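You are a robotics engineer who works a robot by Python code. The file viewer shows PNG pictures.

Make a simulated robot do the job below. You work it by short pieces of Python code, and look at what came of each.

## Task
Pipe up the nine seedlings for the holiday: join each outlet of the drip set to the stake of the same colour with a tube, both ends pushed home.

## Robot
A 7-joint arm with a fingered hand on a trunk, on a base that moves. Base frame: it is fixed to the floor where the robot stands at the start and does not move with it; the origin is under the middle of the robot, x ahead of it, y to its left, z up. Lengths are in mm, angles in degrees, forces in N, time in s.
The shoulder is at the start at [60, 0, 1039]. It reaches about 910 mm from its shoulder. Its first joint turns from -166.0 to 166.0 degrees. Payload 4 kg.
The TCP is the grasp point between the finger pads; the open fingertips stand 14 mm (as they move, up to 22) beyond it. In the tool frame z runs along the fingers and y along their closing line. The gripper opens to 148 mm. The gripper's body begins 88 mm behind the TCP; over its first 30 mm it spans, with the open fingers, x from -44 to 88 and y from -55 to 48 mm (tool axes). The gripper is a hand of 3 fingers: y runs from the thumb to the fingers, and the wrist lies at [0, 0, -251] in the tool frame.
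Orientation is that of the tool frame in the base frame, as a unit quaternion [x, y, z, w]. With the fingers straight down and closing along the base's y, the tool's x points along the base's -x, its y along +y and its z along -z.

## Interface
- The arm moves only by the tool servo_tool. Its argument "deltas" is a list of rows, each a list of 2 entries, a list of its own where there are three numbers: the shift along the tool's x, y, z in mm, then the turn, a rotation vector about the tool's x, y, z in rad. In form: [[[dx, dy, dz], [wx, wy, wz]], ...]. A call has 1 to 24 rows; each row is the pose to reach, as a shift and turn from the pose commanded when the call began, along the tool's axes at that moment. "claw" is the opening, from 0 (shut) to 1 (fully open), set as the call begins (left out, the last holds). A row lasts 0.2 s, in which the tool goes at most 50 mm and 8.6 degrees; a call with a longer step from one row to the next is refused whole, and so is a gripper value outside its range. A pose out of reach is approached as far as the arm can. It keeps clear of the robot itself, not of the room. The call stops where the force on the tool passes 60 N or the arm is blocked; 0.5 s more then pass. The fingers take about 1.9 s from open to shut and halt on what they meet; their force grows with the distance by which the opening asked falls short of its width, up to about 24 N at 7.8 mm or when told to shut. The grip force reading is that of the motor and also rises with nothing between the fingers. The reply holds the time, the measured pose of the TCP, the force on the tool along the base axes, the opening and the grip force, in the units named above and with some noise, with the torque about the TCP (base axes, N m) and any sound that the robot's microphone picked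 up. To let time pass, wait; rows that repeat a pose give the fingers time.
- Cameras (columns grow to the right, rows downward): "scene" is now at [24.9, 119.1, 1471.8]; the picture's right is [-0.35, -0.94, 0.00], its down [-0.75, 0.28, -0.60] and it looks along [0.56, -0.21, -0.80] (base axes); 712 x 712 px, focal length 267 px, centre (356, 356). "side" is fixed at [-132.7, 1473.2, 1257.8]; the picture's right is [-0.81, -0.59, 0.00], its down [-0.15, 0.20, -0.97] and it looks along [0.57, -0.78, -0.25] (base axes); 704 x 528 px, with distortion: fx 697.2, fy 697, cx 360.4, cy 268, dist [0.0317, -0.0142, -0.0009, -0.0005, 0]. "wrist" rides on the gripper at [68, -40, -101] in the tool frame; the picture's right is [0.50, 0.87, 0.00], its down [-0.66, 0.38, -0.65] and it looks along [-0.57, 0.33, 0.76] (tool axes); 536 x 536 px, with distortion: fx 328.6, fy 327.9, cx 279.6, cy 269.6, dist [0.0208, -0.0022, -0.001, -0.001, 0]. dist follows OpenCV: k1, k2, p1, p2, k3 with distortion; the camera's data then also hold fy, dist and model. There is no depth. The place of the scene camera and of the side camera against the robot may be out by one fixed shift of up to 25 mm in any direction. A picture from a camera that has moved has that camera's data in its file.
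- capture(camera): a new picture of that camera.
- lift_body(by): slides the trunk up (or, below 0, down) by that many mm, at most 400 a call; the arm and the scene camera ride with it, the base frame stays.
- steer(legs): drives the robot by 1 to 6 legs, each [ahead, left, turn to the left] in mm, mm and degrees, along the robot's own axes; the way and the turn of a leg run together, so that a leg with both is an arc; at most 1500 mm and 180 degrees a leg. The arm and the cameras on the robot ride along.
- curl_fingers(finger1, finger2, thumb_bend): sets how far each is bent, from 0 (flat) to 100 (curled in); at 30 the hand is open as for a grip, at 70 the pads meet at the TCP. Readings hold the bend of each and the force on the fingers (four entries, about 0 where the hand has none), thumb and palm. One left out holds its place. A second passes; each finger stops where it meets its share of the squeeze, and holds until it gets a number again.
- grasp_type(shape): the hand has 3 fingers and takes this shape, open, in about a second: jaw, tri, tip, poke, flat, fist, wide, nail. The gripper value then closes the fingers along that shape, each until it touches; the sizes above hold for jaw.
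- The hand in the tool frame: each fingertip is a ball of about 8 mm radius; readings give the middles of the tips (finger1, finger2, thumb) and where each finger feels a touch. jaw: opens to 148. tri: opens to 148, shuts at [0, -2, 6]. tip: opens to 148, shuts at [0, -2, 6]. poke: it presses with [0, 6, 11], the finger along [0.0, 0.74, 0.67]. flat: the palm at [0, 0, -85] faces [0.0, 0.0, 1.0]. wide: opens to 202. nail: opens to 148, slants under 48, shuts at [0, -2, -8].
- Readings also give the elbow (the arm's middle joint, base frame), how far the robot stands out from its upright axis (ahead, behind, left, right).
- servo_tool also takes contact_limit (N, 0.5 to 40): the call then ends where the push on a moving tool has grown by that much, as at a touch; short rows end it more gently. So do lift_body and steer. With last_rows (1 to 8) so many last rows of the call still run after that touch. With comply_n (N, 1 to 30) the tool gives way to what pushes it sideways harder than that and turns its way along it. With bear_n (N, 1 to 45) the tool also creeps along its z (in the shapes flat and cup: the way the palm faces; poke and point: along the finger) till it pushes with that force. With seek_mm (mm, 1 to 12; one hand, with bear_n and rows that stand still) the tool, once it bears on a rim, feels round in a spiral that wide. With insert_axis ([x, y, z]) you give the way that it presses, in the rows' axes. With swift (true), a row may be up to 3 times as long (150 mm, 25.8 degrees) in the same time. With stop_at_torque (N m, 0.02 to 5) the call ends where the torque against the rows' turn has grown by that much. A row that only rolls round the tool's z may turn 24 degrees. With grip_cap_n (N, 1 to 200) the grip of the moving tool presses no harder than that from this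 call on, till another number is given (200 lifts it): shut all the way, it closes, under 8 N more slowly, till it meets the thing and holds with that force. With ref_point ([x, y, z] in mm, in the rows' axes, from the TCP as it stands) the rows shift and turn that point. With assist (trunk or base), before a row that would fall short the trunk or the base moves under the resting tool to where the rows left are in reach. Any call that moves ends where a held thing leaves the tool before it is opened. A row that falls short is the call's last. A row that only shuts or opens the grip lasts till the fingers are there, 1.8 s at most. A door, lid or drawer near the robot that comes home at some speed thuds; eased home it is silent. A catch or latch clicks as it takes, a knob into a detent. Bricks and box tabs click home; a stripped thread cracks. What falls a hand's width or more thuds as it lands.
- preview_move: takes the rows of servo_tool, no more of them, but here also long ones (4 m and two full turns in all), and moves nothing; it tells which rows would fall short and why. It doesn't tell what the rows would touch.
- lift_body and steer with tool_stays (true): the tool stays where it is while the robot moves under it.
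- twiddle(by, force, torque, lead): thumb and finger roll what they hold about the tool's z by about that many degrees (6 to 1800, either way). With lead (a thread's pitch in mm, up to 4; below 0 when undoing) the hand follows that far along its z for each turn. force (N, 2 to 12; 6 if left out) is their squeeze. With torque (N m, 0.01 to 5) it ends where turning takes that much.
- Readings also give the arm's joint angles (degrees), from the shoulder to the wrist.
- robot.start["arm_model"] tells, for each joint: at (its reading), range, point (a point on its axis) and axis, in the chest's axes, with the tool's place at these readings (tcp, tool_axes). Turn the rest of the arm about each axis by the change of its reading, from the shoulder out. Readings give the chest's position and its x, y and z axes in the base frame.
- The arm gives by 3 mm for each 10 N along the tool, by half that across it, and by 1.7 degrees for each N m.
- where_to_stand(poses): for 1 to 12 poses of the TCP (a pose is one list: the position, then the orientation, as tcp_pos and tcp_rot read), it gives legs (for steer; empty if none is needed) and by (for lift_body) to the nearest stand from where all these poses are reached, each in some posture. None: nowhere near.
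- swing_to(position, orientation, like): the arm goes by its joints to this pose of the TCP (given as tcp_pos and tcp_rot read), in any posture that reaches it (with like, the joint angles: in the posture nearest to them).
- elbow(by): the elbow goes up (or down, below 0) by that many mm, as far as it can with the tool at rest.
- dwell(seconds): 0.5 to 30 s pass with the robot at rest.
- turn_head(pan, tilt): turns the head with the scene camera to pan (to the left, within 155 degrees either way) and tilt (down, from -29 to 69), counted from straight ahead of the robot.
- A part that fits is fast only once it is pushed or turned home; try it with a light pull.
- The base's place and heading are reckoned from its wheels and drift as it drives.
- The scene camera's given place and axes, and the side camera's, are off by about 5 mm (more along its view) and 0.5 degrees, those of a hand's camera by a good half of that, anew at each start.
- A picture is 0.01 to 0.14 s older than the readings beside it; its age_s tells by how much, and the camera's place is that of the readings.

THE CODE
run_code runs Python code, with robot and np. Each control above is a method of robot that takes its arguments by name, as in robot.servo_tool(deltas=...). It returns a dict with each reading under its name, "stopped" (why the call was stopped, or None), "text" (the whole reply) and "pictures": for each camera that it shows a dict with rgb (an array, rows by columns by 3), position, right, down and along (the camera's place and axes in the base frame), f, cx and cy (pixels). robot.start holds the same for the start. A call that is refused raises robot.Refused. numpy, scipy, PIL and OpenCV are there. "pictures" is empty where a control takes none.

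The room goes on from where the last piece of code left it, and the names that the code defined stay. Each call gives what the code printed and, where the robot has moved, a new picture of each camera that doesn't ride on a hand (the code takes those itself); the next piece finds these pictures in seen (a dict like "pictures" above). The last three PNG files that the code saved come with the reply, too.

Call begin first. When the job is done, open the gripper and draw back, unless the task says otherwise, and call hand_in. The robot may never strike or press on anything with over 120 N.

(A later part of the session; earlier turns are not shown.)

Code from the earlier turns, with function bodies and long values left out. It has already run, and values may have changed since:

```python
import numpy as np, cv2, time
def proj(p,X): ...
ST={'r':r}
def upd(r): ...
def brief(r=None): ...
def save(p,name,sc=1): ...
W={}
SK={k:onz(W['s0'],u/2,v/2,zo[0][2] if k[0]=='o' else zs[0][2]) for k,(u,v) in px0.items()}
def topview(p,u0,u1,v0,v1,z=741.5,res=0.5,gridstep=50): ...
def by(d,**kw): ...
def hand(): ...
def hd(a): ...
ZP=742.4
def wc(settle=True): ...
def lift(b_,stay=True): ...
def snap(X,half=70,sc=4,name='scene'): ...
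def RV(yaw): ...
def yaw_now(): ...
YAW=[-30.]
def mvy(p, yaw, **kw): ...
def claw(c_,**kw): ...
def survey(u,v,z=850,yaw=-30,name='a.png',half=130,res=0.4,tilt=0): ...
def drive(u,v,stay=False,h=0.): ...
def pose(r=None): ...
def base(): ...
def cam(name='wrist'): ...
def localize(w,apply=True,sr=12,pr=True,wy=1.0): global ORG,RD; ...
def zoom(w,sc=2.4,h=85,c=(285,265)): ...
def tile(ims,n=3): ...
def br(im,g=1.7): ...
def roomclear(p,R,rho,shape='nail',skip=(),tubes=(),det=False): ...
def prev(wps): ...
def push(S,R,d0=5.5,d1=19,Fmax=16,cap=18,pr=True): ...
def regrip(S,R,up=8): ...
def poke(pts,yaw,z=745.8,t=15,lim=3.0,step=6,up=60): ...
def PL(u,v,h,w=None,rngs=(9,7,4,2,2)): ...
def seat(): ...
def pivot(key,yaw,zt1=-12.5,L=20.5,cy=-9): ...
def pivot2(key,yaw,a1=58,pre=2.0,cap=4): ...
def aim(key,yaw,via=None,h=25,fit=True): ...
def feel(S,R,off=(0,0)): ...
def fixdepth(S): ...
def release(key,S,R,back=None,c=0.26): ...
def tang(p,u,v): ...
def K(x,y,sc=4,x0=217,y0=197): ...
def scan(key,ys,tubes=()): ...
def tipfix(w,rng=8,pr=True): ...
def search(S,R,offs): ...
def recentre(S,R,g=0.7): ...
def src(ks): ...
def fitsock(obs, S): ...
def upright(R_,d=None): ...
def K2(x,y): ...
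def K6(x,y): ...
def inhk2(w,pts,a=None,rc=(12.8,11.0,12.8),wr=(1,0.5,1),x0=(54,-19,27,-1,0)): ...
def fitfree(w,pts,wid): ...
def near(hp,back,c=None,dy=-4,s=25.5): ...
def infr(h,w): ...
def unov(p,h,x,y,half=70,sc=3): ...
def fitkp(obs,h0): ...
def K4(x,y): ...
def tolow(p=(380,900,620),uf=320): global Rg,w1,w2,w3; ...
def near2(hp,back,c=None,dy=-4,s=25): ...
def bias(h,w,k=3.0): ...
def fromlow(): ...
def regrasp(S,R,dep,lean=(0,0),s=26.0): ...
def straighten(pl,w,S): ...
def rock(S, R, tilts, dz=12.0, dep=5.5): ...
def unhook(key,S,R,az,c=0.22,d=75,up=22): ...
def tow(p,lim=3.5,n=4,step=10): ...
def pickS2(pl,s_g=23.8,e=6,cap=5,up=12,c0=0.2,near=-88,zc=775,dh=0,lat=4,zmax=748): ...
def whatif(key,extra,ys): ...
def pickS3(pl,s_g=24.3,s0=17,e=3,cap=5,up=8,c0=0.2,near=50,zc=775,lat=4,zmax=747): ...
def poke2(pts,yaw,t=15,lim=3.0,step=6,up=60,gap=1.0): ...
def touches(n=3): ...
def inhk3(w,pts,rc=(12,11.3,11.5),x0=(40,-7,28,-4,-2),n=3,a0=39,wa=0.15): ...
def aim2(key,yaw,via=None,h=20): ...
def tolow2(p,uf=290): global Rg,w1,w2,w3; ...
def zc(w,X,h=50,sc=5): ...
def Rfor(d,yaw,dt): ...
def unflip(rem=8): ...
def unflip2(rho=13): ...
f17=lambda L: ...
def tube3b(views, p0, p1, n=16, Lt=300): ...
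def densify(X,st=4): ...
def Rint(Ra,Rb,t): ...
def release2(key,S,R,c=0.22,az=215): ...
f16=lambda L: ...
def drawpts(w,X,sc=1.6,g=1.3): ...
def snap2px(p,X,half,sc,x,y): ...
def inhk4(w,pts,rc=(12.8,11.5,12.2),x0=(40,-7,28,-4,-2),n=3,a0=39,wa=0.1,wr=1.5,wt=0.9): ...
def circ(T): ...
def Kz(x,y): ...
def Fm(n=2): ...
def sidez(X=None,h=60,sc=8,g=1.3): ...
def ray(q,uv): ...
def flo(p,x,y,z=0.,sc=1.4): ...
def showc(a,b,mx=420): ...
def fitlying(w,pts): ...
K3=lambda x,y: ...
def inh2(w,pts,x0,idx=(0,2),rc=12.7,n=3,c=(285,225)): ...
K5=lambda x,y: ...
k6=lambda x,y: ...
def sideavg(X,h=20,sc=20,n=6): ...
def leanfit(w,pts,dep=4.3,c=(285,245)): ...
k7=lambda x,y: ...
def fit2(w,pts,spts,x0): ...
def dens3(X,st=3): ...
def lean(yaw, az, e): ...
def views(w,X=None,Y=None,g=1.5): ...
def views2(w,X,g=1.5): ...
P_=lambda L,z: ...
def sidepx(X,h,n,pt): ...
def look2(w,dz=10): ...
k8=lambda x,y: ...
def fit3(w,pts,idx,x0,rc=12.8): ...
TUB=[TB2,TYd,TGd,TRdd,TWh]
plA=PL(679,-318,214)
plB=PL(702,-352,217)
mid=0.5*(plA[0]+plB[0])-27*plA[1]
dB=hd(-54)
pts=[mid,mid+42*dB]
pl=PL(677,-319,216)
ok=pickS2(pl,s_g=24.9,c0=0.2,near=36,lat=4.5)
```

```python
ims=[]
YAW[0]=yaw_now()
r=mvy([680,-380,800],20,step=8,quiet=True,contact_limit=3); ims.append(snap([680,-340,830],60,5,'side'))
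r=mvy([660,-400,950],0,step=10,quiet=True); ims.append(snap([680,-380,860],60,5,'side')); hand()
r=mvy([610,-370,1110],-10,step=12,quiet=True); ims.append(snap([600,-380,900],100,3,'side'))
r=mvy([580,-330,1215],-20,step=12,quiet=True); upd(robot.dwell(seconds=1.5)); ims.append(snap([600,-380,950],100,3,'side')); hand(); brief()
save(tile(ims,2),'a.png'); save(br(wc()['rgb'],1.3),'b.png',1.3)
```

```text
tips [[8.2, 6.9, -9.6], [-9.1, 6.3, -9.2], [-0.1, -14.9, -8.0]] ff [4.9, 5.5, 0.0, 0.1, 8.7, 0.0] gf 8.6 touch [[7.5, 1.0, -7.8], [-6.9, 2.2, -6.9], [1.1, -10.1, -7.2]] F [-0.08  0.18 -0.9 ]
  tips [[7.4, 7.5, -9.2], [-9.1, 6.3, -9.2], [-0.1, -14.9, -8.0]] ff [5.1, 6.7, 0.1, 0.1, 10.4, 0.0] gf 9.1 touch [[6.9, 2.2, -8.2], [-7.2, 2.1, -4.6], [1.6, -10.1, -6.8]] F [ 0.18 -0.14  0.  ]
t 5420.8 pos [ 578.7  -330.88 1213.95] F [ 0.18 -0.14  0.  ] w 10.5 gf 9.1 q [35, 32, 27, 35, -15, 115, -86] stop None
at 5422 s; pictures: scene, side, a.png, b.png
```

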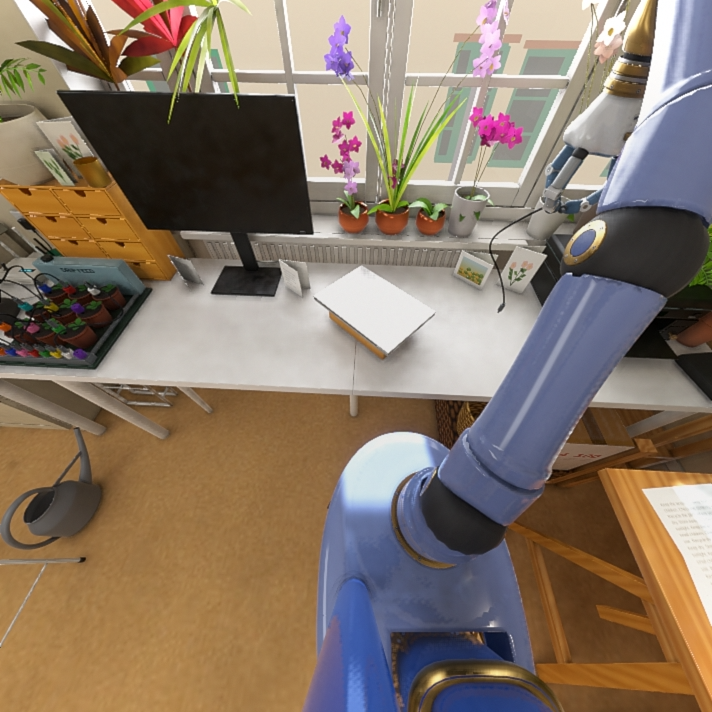

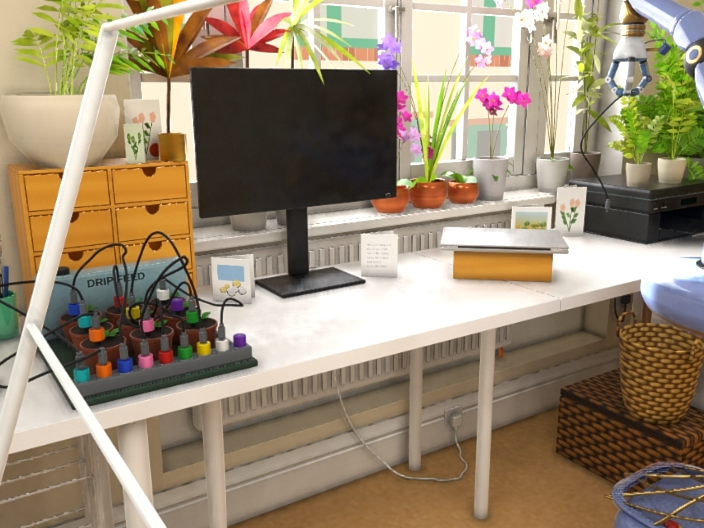

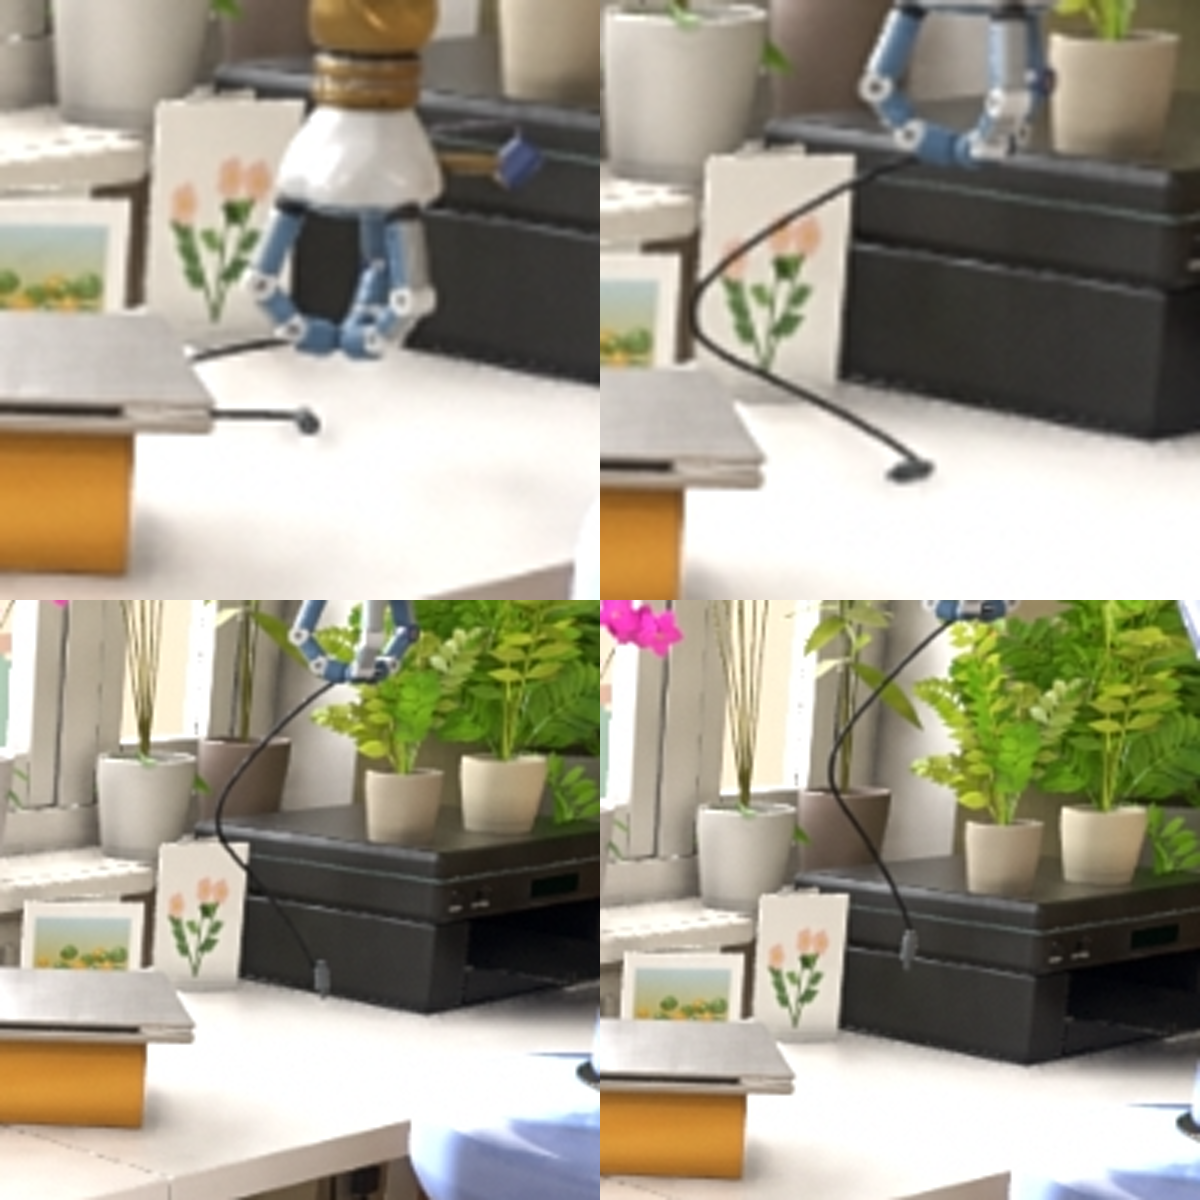

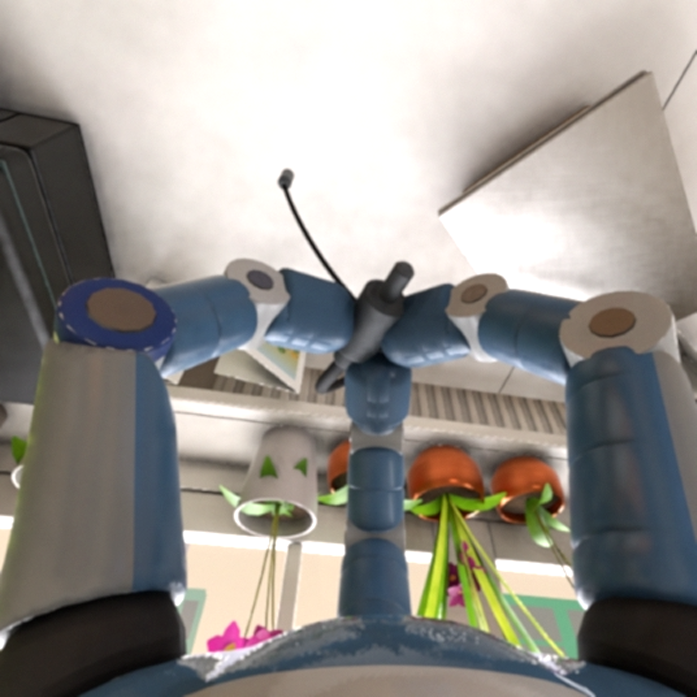

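```python
r=lift(40,stay=False); print(pose()[0])
r=drive(80,640); hand(); print(pose()[0])
upd(robot.dwell(seconds=2)); save(snap(pose()[0]-[0,0,200],150,3,'side'),'a.png'); save(br(wc()['rgb'],1.3),'b.png',1.3)
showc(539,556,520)
```

```text
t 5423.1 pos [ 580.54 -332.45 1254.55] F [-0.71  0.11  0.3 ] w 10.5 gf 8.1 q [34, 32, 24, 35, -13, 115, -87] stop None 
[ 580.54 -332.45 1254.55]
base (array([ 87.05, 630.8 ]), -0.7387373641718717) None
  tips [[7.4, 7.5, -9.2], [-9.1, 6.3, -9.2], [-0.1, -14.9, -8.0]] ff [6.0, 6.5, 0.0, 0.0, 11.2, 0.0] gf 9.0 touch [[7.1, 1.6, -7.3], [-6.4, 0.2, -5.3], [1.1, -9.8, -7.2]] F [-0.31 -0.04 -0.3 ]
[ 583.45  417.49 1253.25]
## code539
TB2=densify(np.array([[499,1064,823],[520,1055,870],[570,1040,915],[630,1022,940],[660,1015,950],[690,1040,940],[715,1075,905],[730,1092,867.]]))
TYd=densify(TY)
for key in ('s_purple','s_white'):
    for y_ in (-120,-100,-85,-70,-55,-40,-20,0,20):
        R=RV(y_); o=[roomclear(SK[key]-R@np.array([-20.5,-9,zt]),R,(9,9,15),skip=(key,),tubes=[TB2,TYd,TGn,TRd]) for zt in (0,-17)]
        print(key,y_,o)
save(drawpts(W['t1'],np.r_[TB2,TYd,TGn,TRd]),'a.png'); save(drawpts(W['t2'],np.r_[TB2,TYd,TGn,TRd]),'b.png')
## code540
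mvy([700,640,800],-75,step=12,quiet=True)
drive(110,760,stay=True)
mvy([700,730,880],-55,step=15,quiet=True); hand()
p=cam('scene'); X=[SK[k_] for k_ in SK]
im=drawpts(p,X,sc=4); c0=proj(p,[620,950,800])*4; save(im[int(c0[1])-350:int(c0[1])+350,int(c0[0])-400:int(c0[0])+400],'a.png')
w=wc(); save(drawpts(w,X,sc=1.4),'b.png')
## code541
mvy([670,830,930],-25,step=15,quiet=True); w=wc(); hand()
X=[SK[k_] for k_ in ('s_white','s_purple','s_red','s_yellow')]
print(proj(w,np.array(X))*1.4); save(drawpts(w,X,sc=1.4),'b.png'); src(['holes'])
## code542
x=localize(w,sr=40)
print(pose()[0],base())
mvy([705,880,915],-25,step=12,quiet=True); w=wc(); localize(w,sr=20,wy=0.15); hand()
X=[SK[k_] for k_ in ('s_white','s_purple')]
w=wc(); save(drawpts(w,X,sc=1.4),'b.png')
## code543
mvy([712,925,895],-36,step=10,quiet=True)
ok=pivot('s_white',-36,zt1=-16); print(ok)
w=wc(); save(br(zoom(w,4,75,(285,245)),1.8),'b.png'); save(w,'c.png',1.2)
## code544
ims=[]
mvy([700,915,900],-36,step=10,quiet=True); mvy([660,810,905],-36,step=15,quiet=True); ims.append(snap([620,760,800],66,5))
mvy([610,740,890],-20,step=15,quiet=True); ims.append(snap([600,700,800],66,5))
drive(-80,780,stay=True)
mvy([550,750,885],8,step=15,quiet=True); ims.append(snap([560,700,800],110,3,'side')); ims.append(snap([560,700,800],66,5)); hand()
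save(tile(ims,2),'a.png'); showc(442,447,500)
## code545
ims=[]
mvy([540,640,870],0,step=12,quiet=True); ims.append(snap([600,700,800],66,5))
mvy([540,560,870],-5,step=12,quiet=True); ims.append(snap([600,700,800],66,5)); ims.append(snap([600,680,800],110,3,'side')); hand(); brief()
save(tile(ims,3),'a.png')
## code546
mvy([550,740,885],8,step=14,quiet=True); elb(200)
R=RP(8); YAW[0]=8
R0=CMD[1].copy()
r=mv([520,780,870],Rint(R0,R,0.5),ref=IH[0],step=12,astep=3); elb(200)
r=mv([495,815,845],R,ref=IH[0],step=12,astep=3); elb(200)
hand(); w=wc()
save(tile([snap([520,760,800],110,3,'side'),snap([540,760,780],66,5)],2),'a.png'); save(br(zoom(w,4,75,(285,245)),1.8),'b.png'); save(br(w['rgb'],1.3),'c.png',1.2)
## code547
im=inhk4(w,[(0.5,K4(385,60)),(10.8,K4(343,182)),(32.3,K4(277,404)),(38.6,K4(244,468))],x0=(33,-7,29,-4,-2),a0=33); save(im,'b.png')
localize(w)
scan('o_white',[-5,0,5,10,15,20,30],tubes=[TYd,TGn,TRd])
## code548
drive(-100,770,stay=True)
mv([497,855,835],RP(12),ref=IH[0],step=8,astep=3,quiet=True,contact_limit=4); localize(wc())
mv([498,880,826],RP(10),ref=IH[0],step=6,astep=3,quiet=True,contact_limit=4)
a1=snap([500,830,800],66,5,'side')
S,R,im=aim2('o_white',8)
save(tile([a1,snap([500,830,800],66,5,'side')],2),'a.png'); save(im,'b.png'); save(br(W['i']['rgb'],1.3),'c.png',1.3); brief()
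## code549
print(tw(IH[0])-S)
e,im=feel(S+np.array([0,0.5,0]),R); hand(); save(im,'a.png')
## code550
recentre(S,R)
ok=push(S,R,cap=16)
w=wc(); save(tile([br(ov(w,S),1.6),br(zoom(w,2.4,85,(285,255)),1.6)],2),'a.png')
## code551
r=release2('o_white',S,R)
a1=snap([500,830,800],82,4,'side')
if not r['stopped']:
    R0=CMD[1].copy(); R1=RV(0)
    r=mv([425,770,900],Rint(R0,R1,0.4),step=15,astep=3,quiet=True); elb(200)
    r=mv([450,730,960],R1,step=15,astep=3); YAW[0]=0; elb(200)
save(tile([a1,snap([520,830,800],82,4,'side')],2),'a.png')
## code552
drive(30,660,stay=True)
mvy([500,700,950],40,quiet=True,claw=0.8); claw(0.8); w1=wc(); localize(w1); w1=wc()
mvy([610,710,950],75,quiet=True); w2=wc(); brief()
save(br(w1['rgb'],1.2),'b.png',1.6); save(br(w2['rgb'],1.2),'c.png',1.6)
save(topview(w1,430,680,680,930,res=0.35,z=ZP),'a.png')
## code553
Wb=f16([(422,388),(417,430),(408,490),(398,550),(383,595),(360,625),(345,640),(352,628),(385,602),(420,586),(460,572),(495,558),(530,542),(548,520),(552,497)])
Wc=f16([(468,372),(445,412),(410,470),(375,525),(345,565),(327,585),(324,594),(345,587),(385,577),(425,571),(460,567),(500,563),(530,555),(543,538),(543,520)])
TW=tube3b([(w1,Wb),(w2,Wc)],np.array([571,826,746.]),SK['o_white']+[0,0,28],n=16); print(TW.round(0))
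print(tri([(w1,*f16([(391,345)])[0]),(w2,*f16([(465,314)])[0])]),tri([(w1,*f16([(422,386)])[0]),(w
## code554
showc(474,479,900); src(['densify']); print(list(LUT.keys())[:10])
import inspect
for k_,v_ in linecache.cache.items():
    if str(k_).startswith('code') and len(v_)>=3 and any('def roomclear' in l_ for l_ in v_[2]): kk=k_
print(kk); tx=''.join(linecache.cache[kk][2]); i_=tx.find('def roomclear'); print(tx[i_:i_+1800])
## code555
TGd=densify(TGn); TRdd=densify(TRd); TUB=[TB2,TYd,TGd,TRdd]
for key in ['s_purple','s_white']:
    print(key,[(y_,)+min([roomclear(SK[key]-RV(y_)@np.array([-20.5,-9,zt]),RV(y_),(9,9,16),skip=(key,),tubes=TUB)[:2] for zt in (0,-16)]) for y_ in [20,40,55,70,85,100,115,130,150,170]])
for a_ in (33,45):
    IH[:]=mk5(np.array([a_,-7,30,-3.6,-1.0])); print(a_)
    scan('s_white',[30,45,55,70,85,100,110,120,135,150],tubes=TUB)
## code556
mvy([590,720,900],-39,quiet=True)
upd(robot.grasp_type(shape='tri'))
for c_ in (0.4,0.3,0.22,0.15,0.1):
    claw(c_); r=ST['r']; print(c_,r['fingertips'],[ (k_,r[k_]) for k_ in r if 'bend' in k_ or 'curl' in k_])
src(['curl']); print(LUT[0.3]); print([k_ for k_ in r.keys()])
at 5435 s; pictures: scene, side, a.png, b.png
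```

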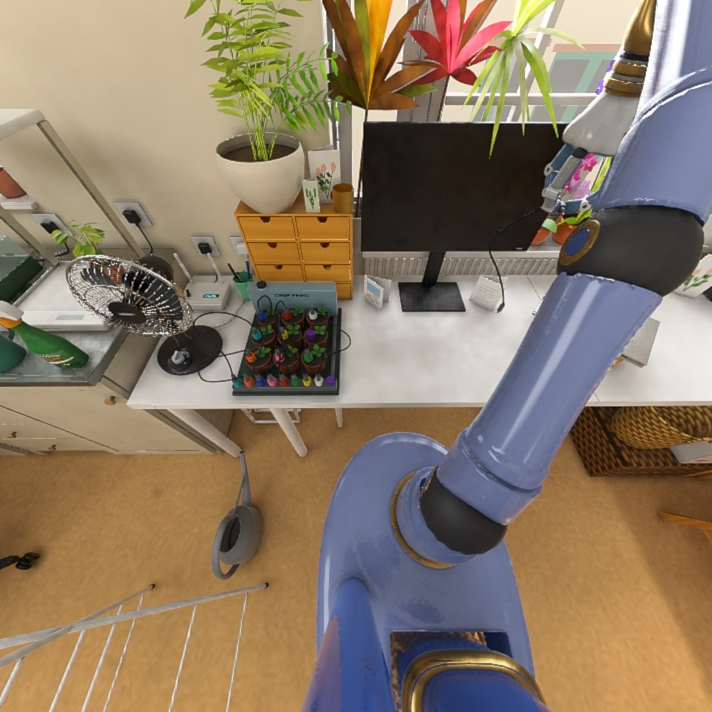

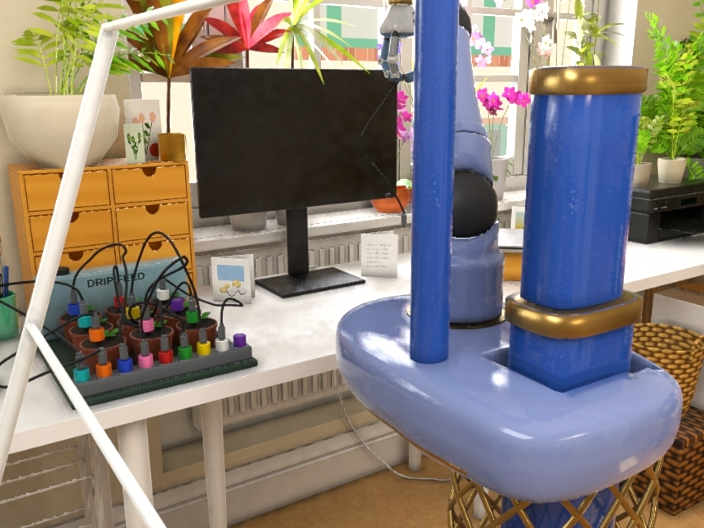

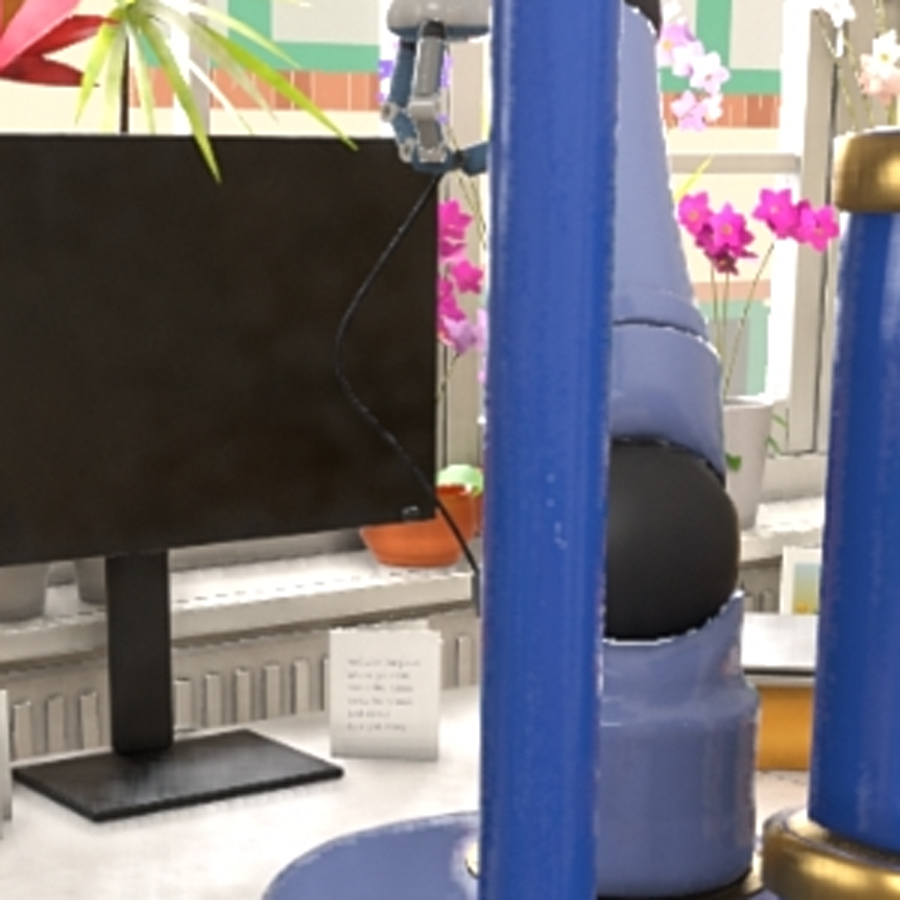

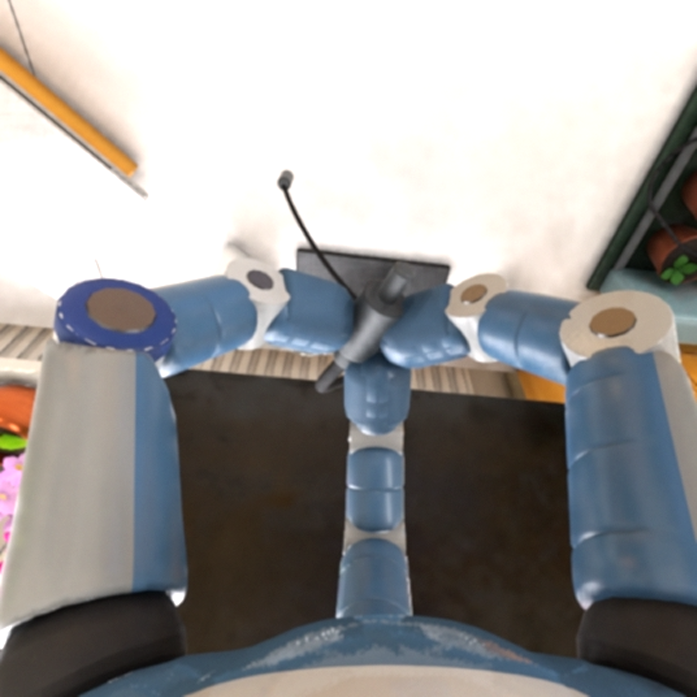

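```python
key='s_purple'
for y_ in (-70,-55,-40,-30,-20,-10,0,20):
    R=RV(y_); print(y_,[roomclear(SK[key]-R@np.array([-20.5,-9,zt]),R,(9,9,16),skip=(key,),tubes=TUB) for zt in (0,-16)])
ims=[]
YAW[0]=yaw_now()
mvy([610,420,1110],-30,step=12,quiet=True); lift(-40)
mvy([620,470,1070],-35,step=8,quiet=True); ims.append(snap([600,450,800],66,5))
mvy([640,570,990],-40,step=10,quiet=True); ims.append(snap([600,500,800],66,5))
mvy([650,680,920],-40,step=10,quiet=True); ims.append(snap([620,600,800],66,5)); ims.append(snap([620,620,830],110,3,'side')); hand()
save(tile(ims,2),'a.png')
```

```text
-70 [(-1.4, 'plugs_yellow', 8), (-1.4, 'plugs_yellow', 8)]
-55 [(-5.6, 'tube2', 6), (-10.2, 'tube2', 8)]
-40 [(-8.1, 'tube2', 6), (-0.7, 'tube2', 7)]
-30 [(-1.5, 'tube2', 5), (6.3, 'tube2', 7)]
-20 [(2.9, 'tube2', 6), (8.3, 'tube2', 10)]
-10 [(5.9, 'tube2', 6), (6.0, 'tube2', 10)]
0 [(6.0, 'tube2', 9), (2.0, 'tube2', 10)]
20 [(-8.9, 'tube2', 9), (-12.0, 'tube2', 10)]
t 5439.2 pos [ 610.    419.96 1112.95] F [ 0.22 -0.01 -0.6 ] w 10.5 gf 8.8 q [37, 28, 23, 61, -10, 93, -78] stop None 
  tips [[7.4, 7.5, -9.2], [-9.1, 6.3, -9.2], [-0.1, -14.9, -8.0]] ff [6.2, 6.8, 0.0, 0.0, 11.1, 0.0] gf 8.1 touch [[7.2, 2.1, -7.9], [-6.7, 1.1, -4.7], [0.4, -9.6, -6.8]] F [-0.11  0.94  0.  ]
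at 5451 s; pictures: scene, side, a.png
```

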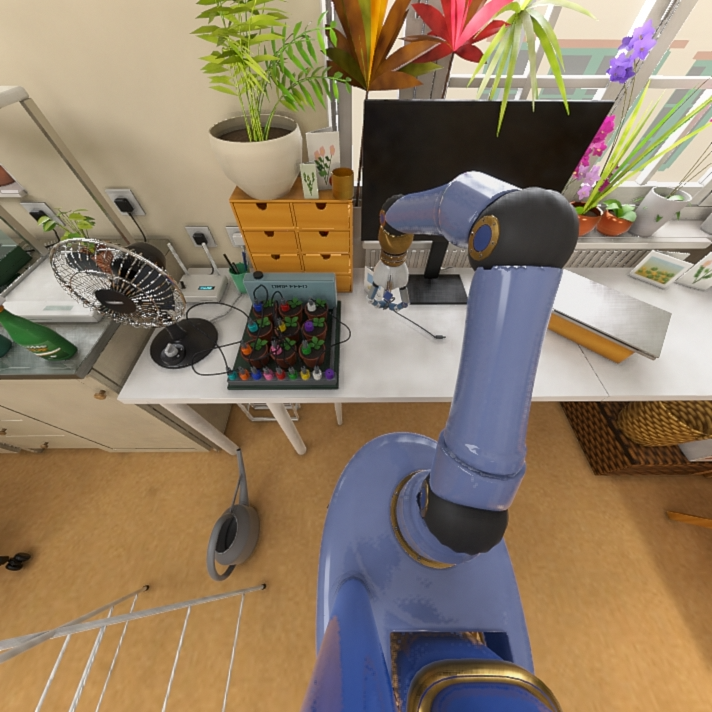

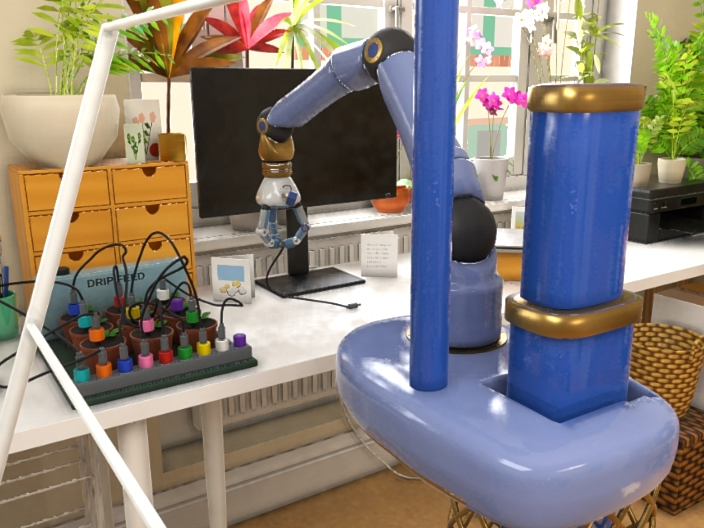

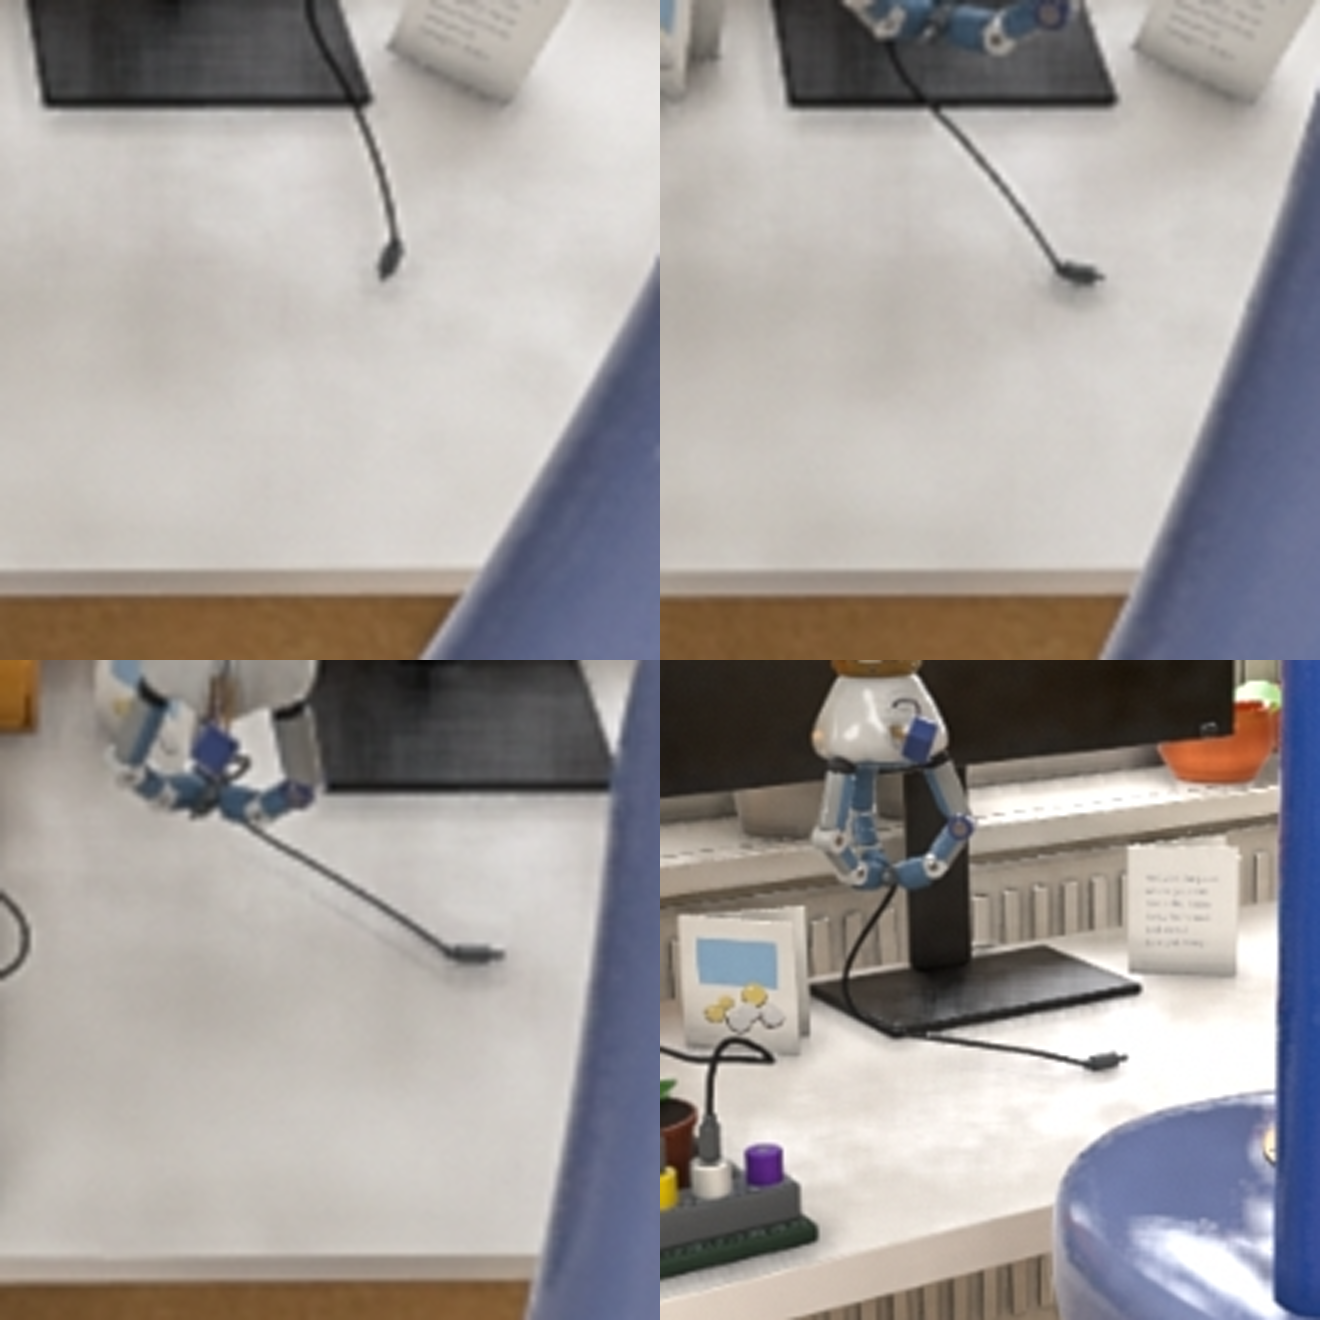

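```python
drive(100,740,stay=True)
mvy([620,790,935],-20,step=12,quiet=True); w=wc(); hand()
X=[SK[k_] for k_ in SK]
save(drawpts(w,X,sc=1.6),'a.png')
p=cam('scene'); im=drawpts(p,X,sc=4); c0=proj(p,[620,880,800])*4; save(im[int(c0[1])-350:int(c0[1])+350,int(c0[0])-400:int(c0[0])+400],'b.png'); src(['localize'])
```

```text
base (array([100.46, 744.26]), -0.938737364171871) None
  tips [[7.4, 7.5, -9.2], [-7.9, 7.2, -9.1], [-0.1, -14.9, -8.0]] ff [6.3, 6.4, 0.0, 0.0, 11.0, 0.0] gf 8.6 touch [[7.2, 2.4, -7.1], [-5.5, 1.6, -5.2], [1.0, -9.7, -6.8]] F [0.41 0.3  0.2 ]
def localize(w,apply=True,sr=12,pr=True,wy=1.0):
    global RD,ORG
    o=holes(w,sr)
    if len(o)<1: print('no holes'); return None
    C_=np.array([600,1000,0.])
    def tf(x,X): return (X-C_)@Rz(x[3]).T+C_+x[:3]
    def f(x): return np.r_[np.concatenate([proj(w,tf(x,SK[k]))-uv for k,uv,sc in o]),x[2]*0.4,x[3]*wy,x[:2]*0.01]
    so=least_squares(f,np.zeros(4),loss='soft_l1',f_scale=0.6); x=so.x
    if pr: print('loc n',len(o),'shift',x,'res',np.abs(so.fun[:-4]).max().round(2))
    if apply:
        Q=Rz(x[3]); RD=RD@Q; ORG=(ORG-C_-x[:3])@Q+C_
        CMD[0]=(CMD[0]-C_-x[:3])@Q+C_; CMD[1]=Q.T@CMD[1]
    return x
at 5464 s; pictures: scene, side, a.png, b.png
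```

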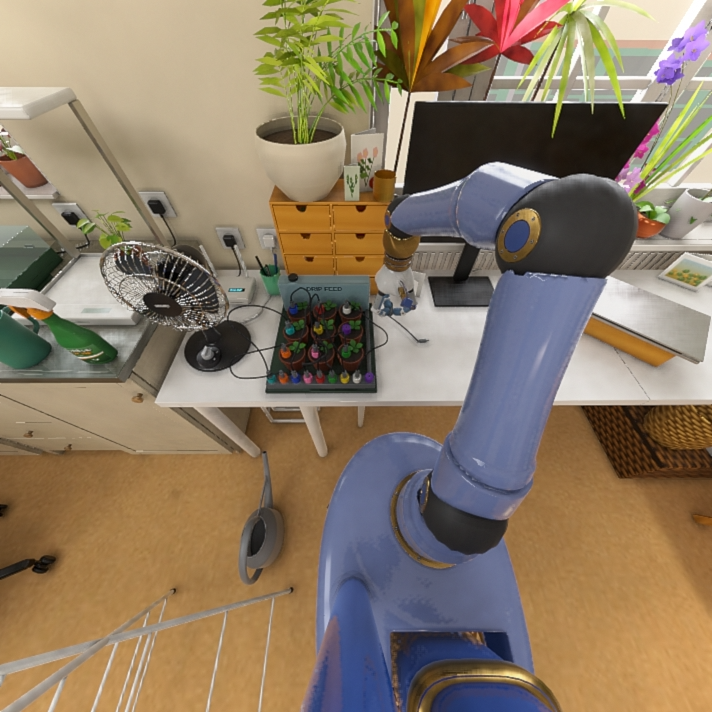

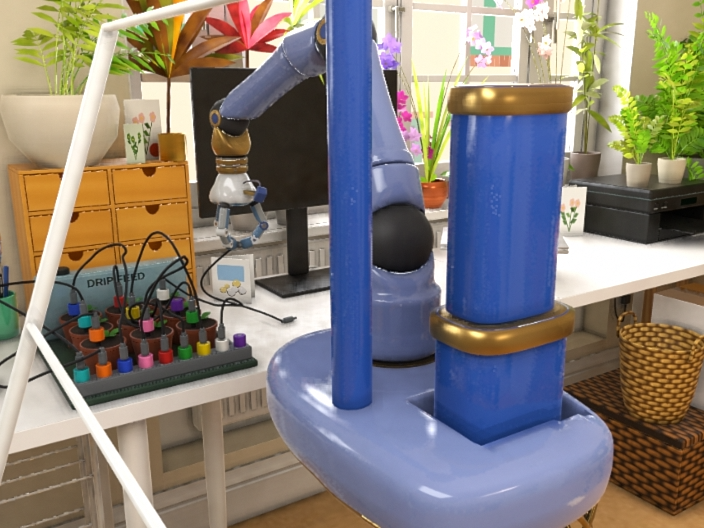

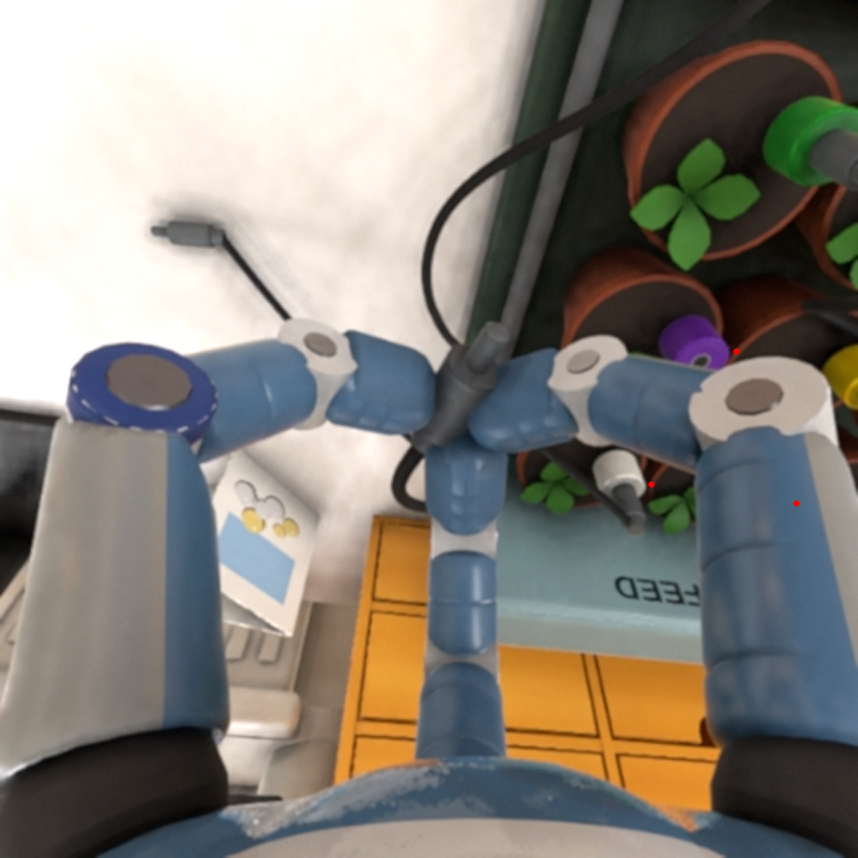

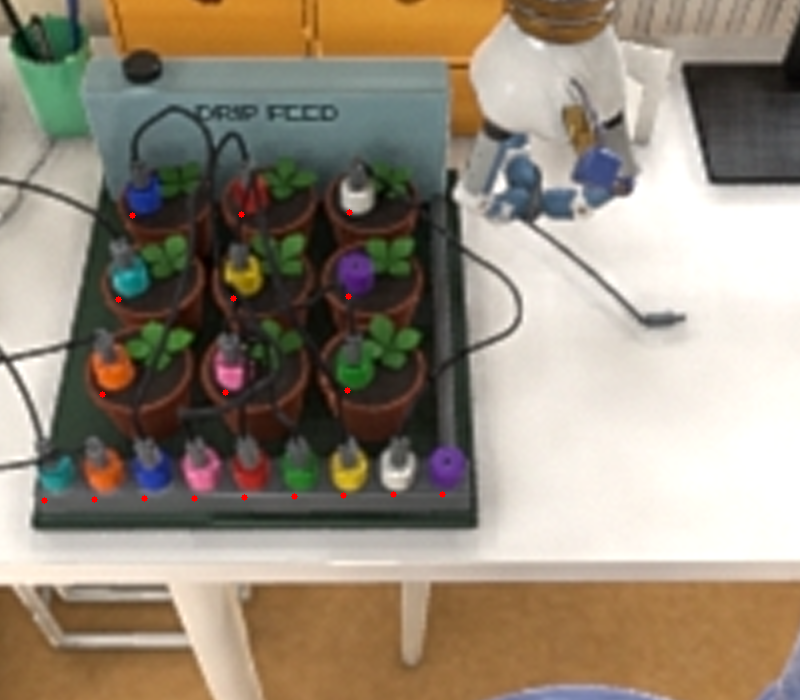

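```python
mvy([655,845,935],-15,step=12,quiet=True); w=wc()
x=localize(w,sr=40); print(pose()[0],base())
w=wc(); x=localize(w,sr=15,apply=False)
save(drawpts(w,[SK[k_] for k_ in SK],sc=1.6),'a.png')
```

```text
loc n 1 shift [  8.14 -12.15  -0.     0.  ] res 0.0
[645.73 855.79 937.15] (array([ 92.32, 756.42]), -0.9389454285588066)
loc n 1 shift [-0.04  0.02 -0.   -0.  ] res 0.0
at 5471 s; pictures: scene, side, a.png
```

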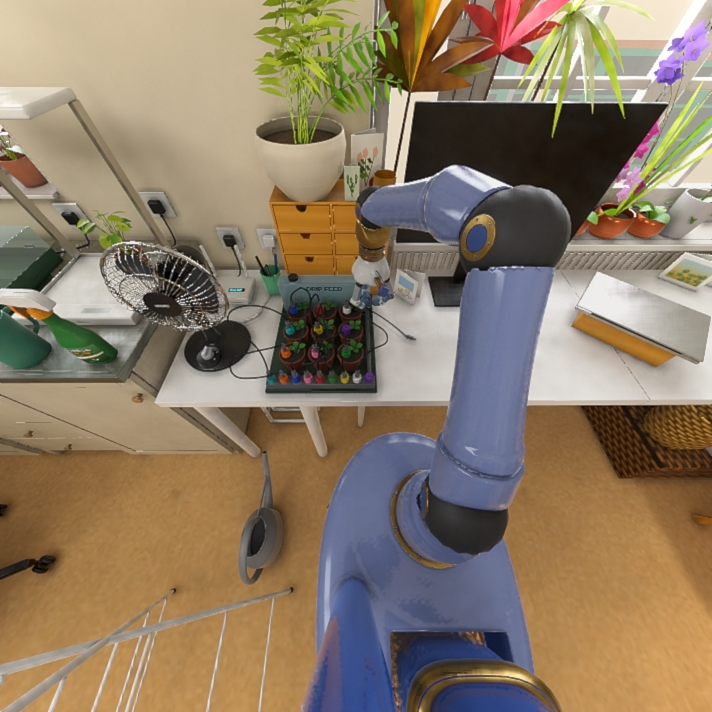

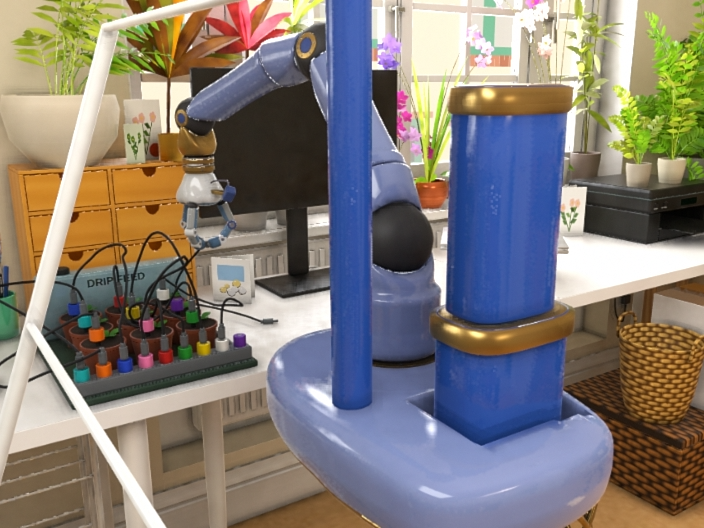

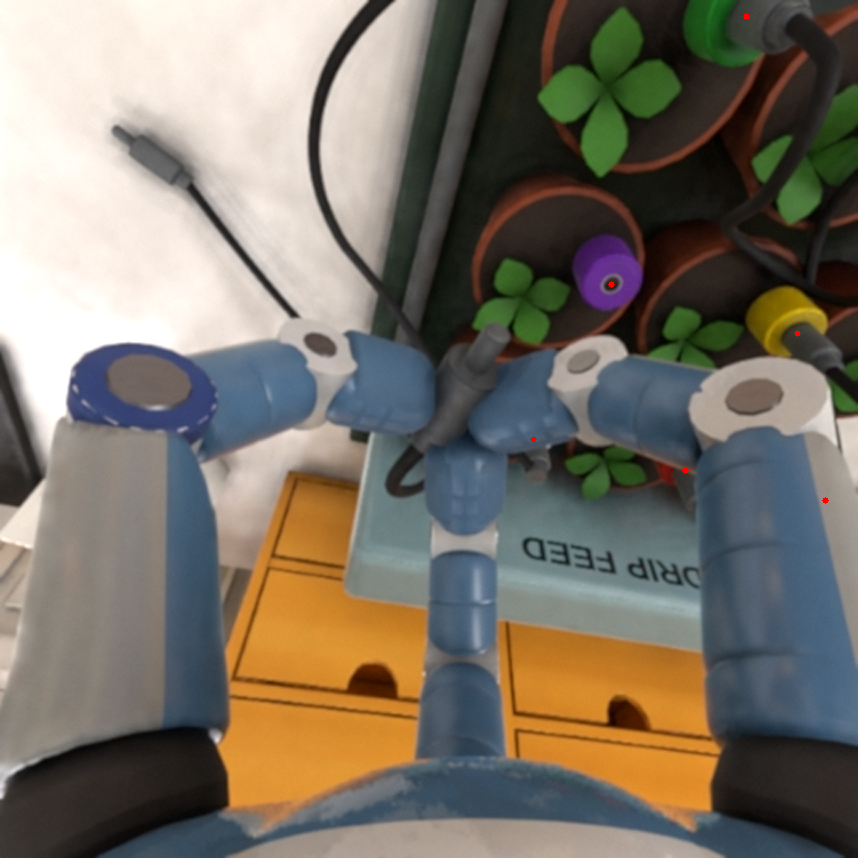

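```python
r=mvy([632,915,905],-15,step=8,quiet=True,contact_limit=3); w=wc(); localize(w)
ok=pivot('s_purple',-15,zt1=-16); print(ok)
w=wc(); save(br(zoom(w,4,75,(285,245)),1.8),'b.png'); save(br(w['rgb'],1.3),'c.png',1.2)
```

```text
loc n 1 shift [-0.01 -0.75 -0.   -0.  ] res 0.0
no holes
no holes
pivot F [5.5, 6.9, 4.5, 4.5, 2.5, 2.7, 0.3]
  tips [[9.3, 7.6, -7.5], [-7.7, 7.5, -9.9], [-0.1, -14.9, -8.0]] ff [3.4, 2.8, 0.1, 0.1, 4.9, 0.0] gf 3.2 touch [[7.3, 2.0, -3.8], [-4.5, 2.2, -10.9], [1.0, -9.2, -8.2]] F [-1.13  1.24  0.3 ]
  tips [[8.1, 7.4, -8.8], [-8.7, 6.2, -10.2], [-0.5, -15.3, -6.3]] ff [6.9, 5.9, 0.0, 0.0, 9.9, 0.1] gf 8.1 touch [[5.9, 3.0, -6.1], [-4.4, 1.7, -9.7], [0.1, -9.0, -5.9]] F [ 0.57  1.15 -0.7 ]
inhand tip [13.65 -1.27 17.34] d [0.42 0.08 0.9 ] x [64.68 11.37 28.97 -3.93 -0.82] err 43.1 r [12.4 13.5 12. ] s [25.2 33.6 28.5] []
True
at 5498 s; pictures: scene, side, p.png, b.png, c.png
```

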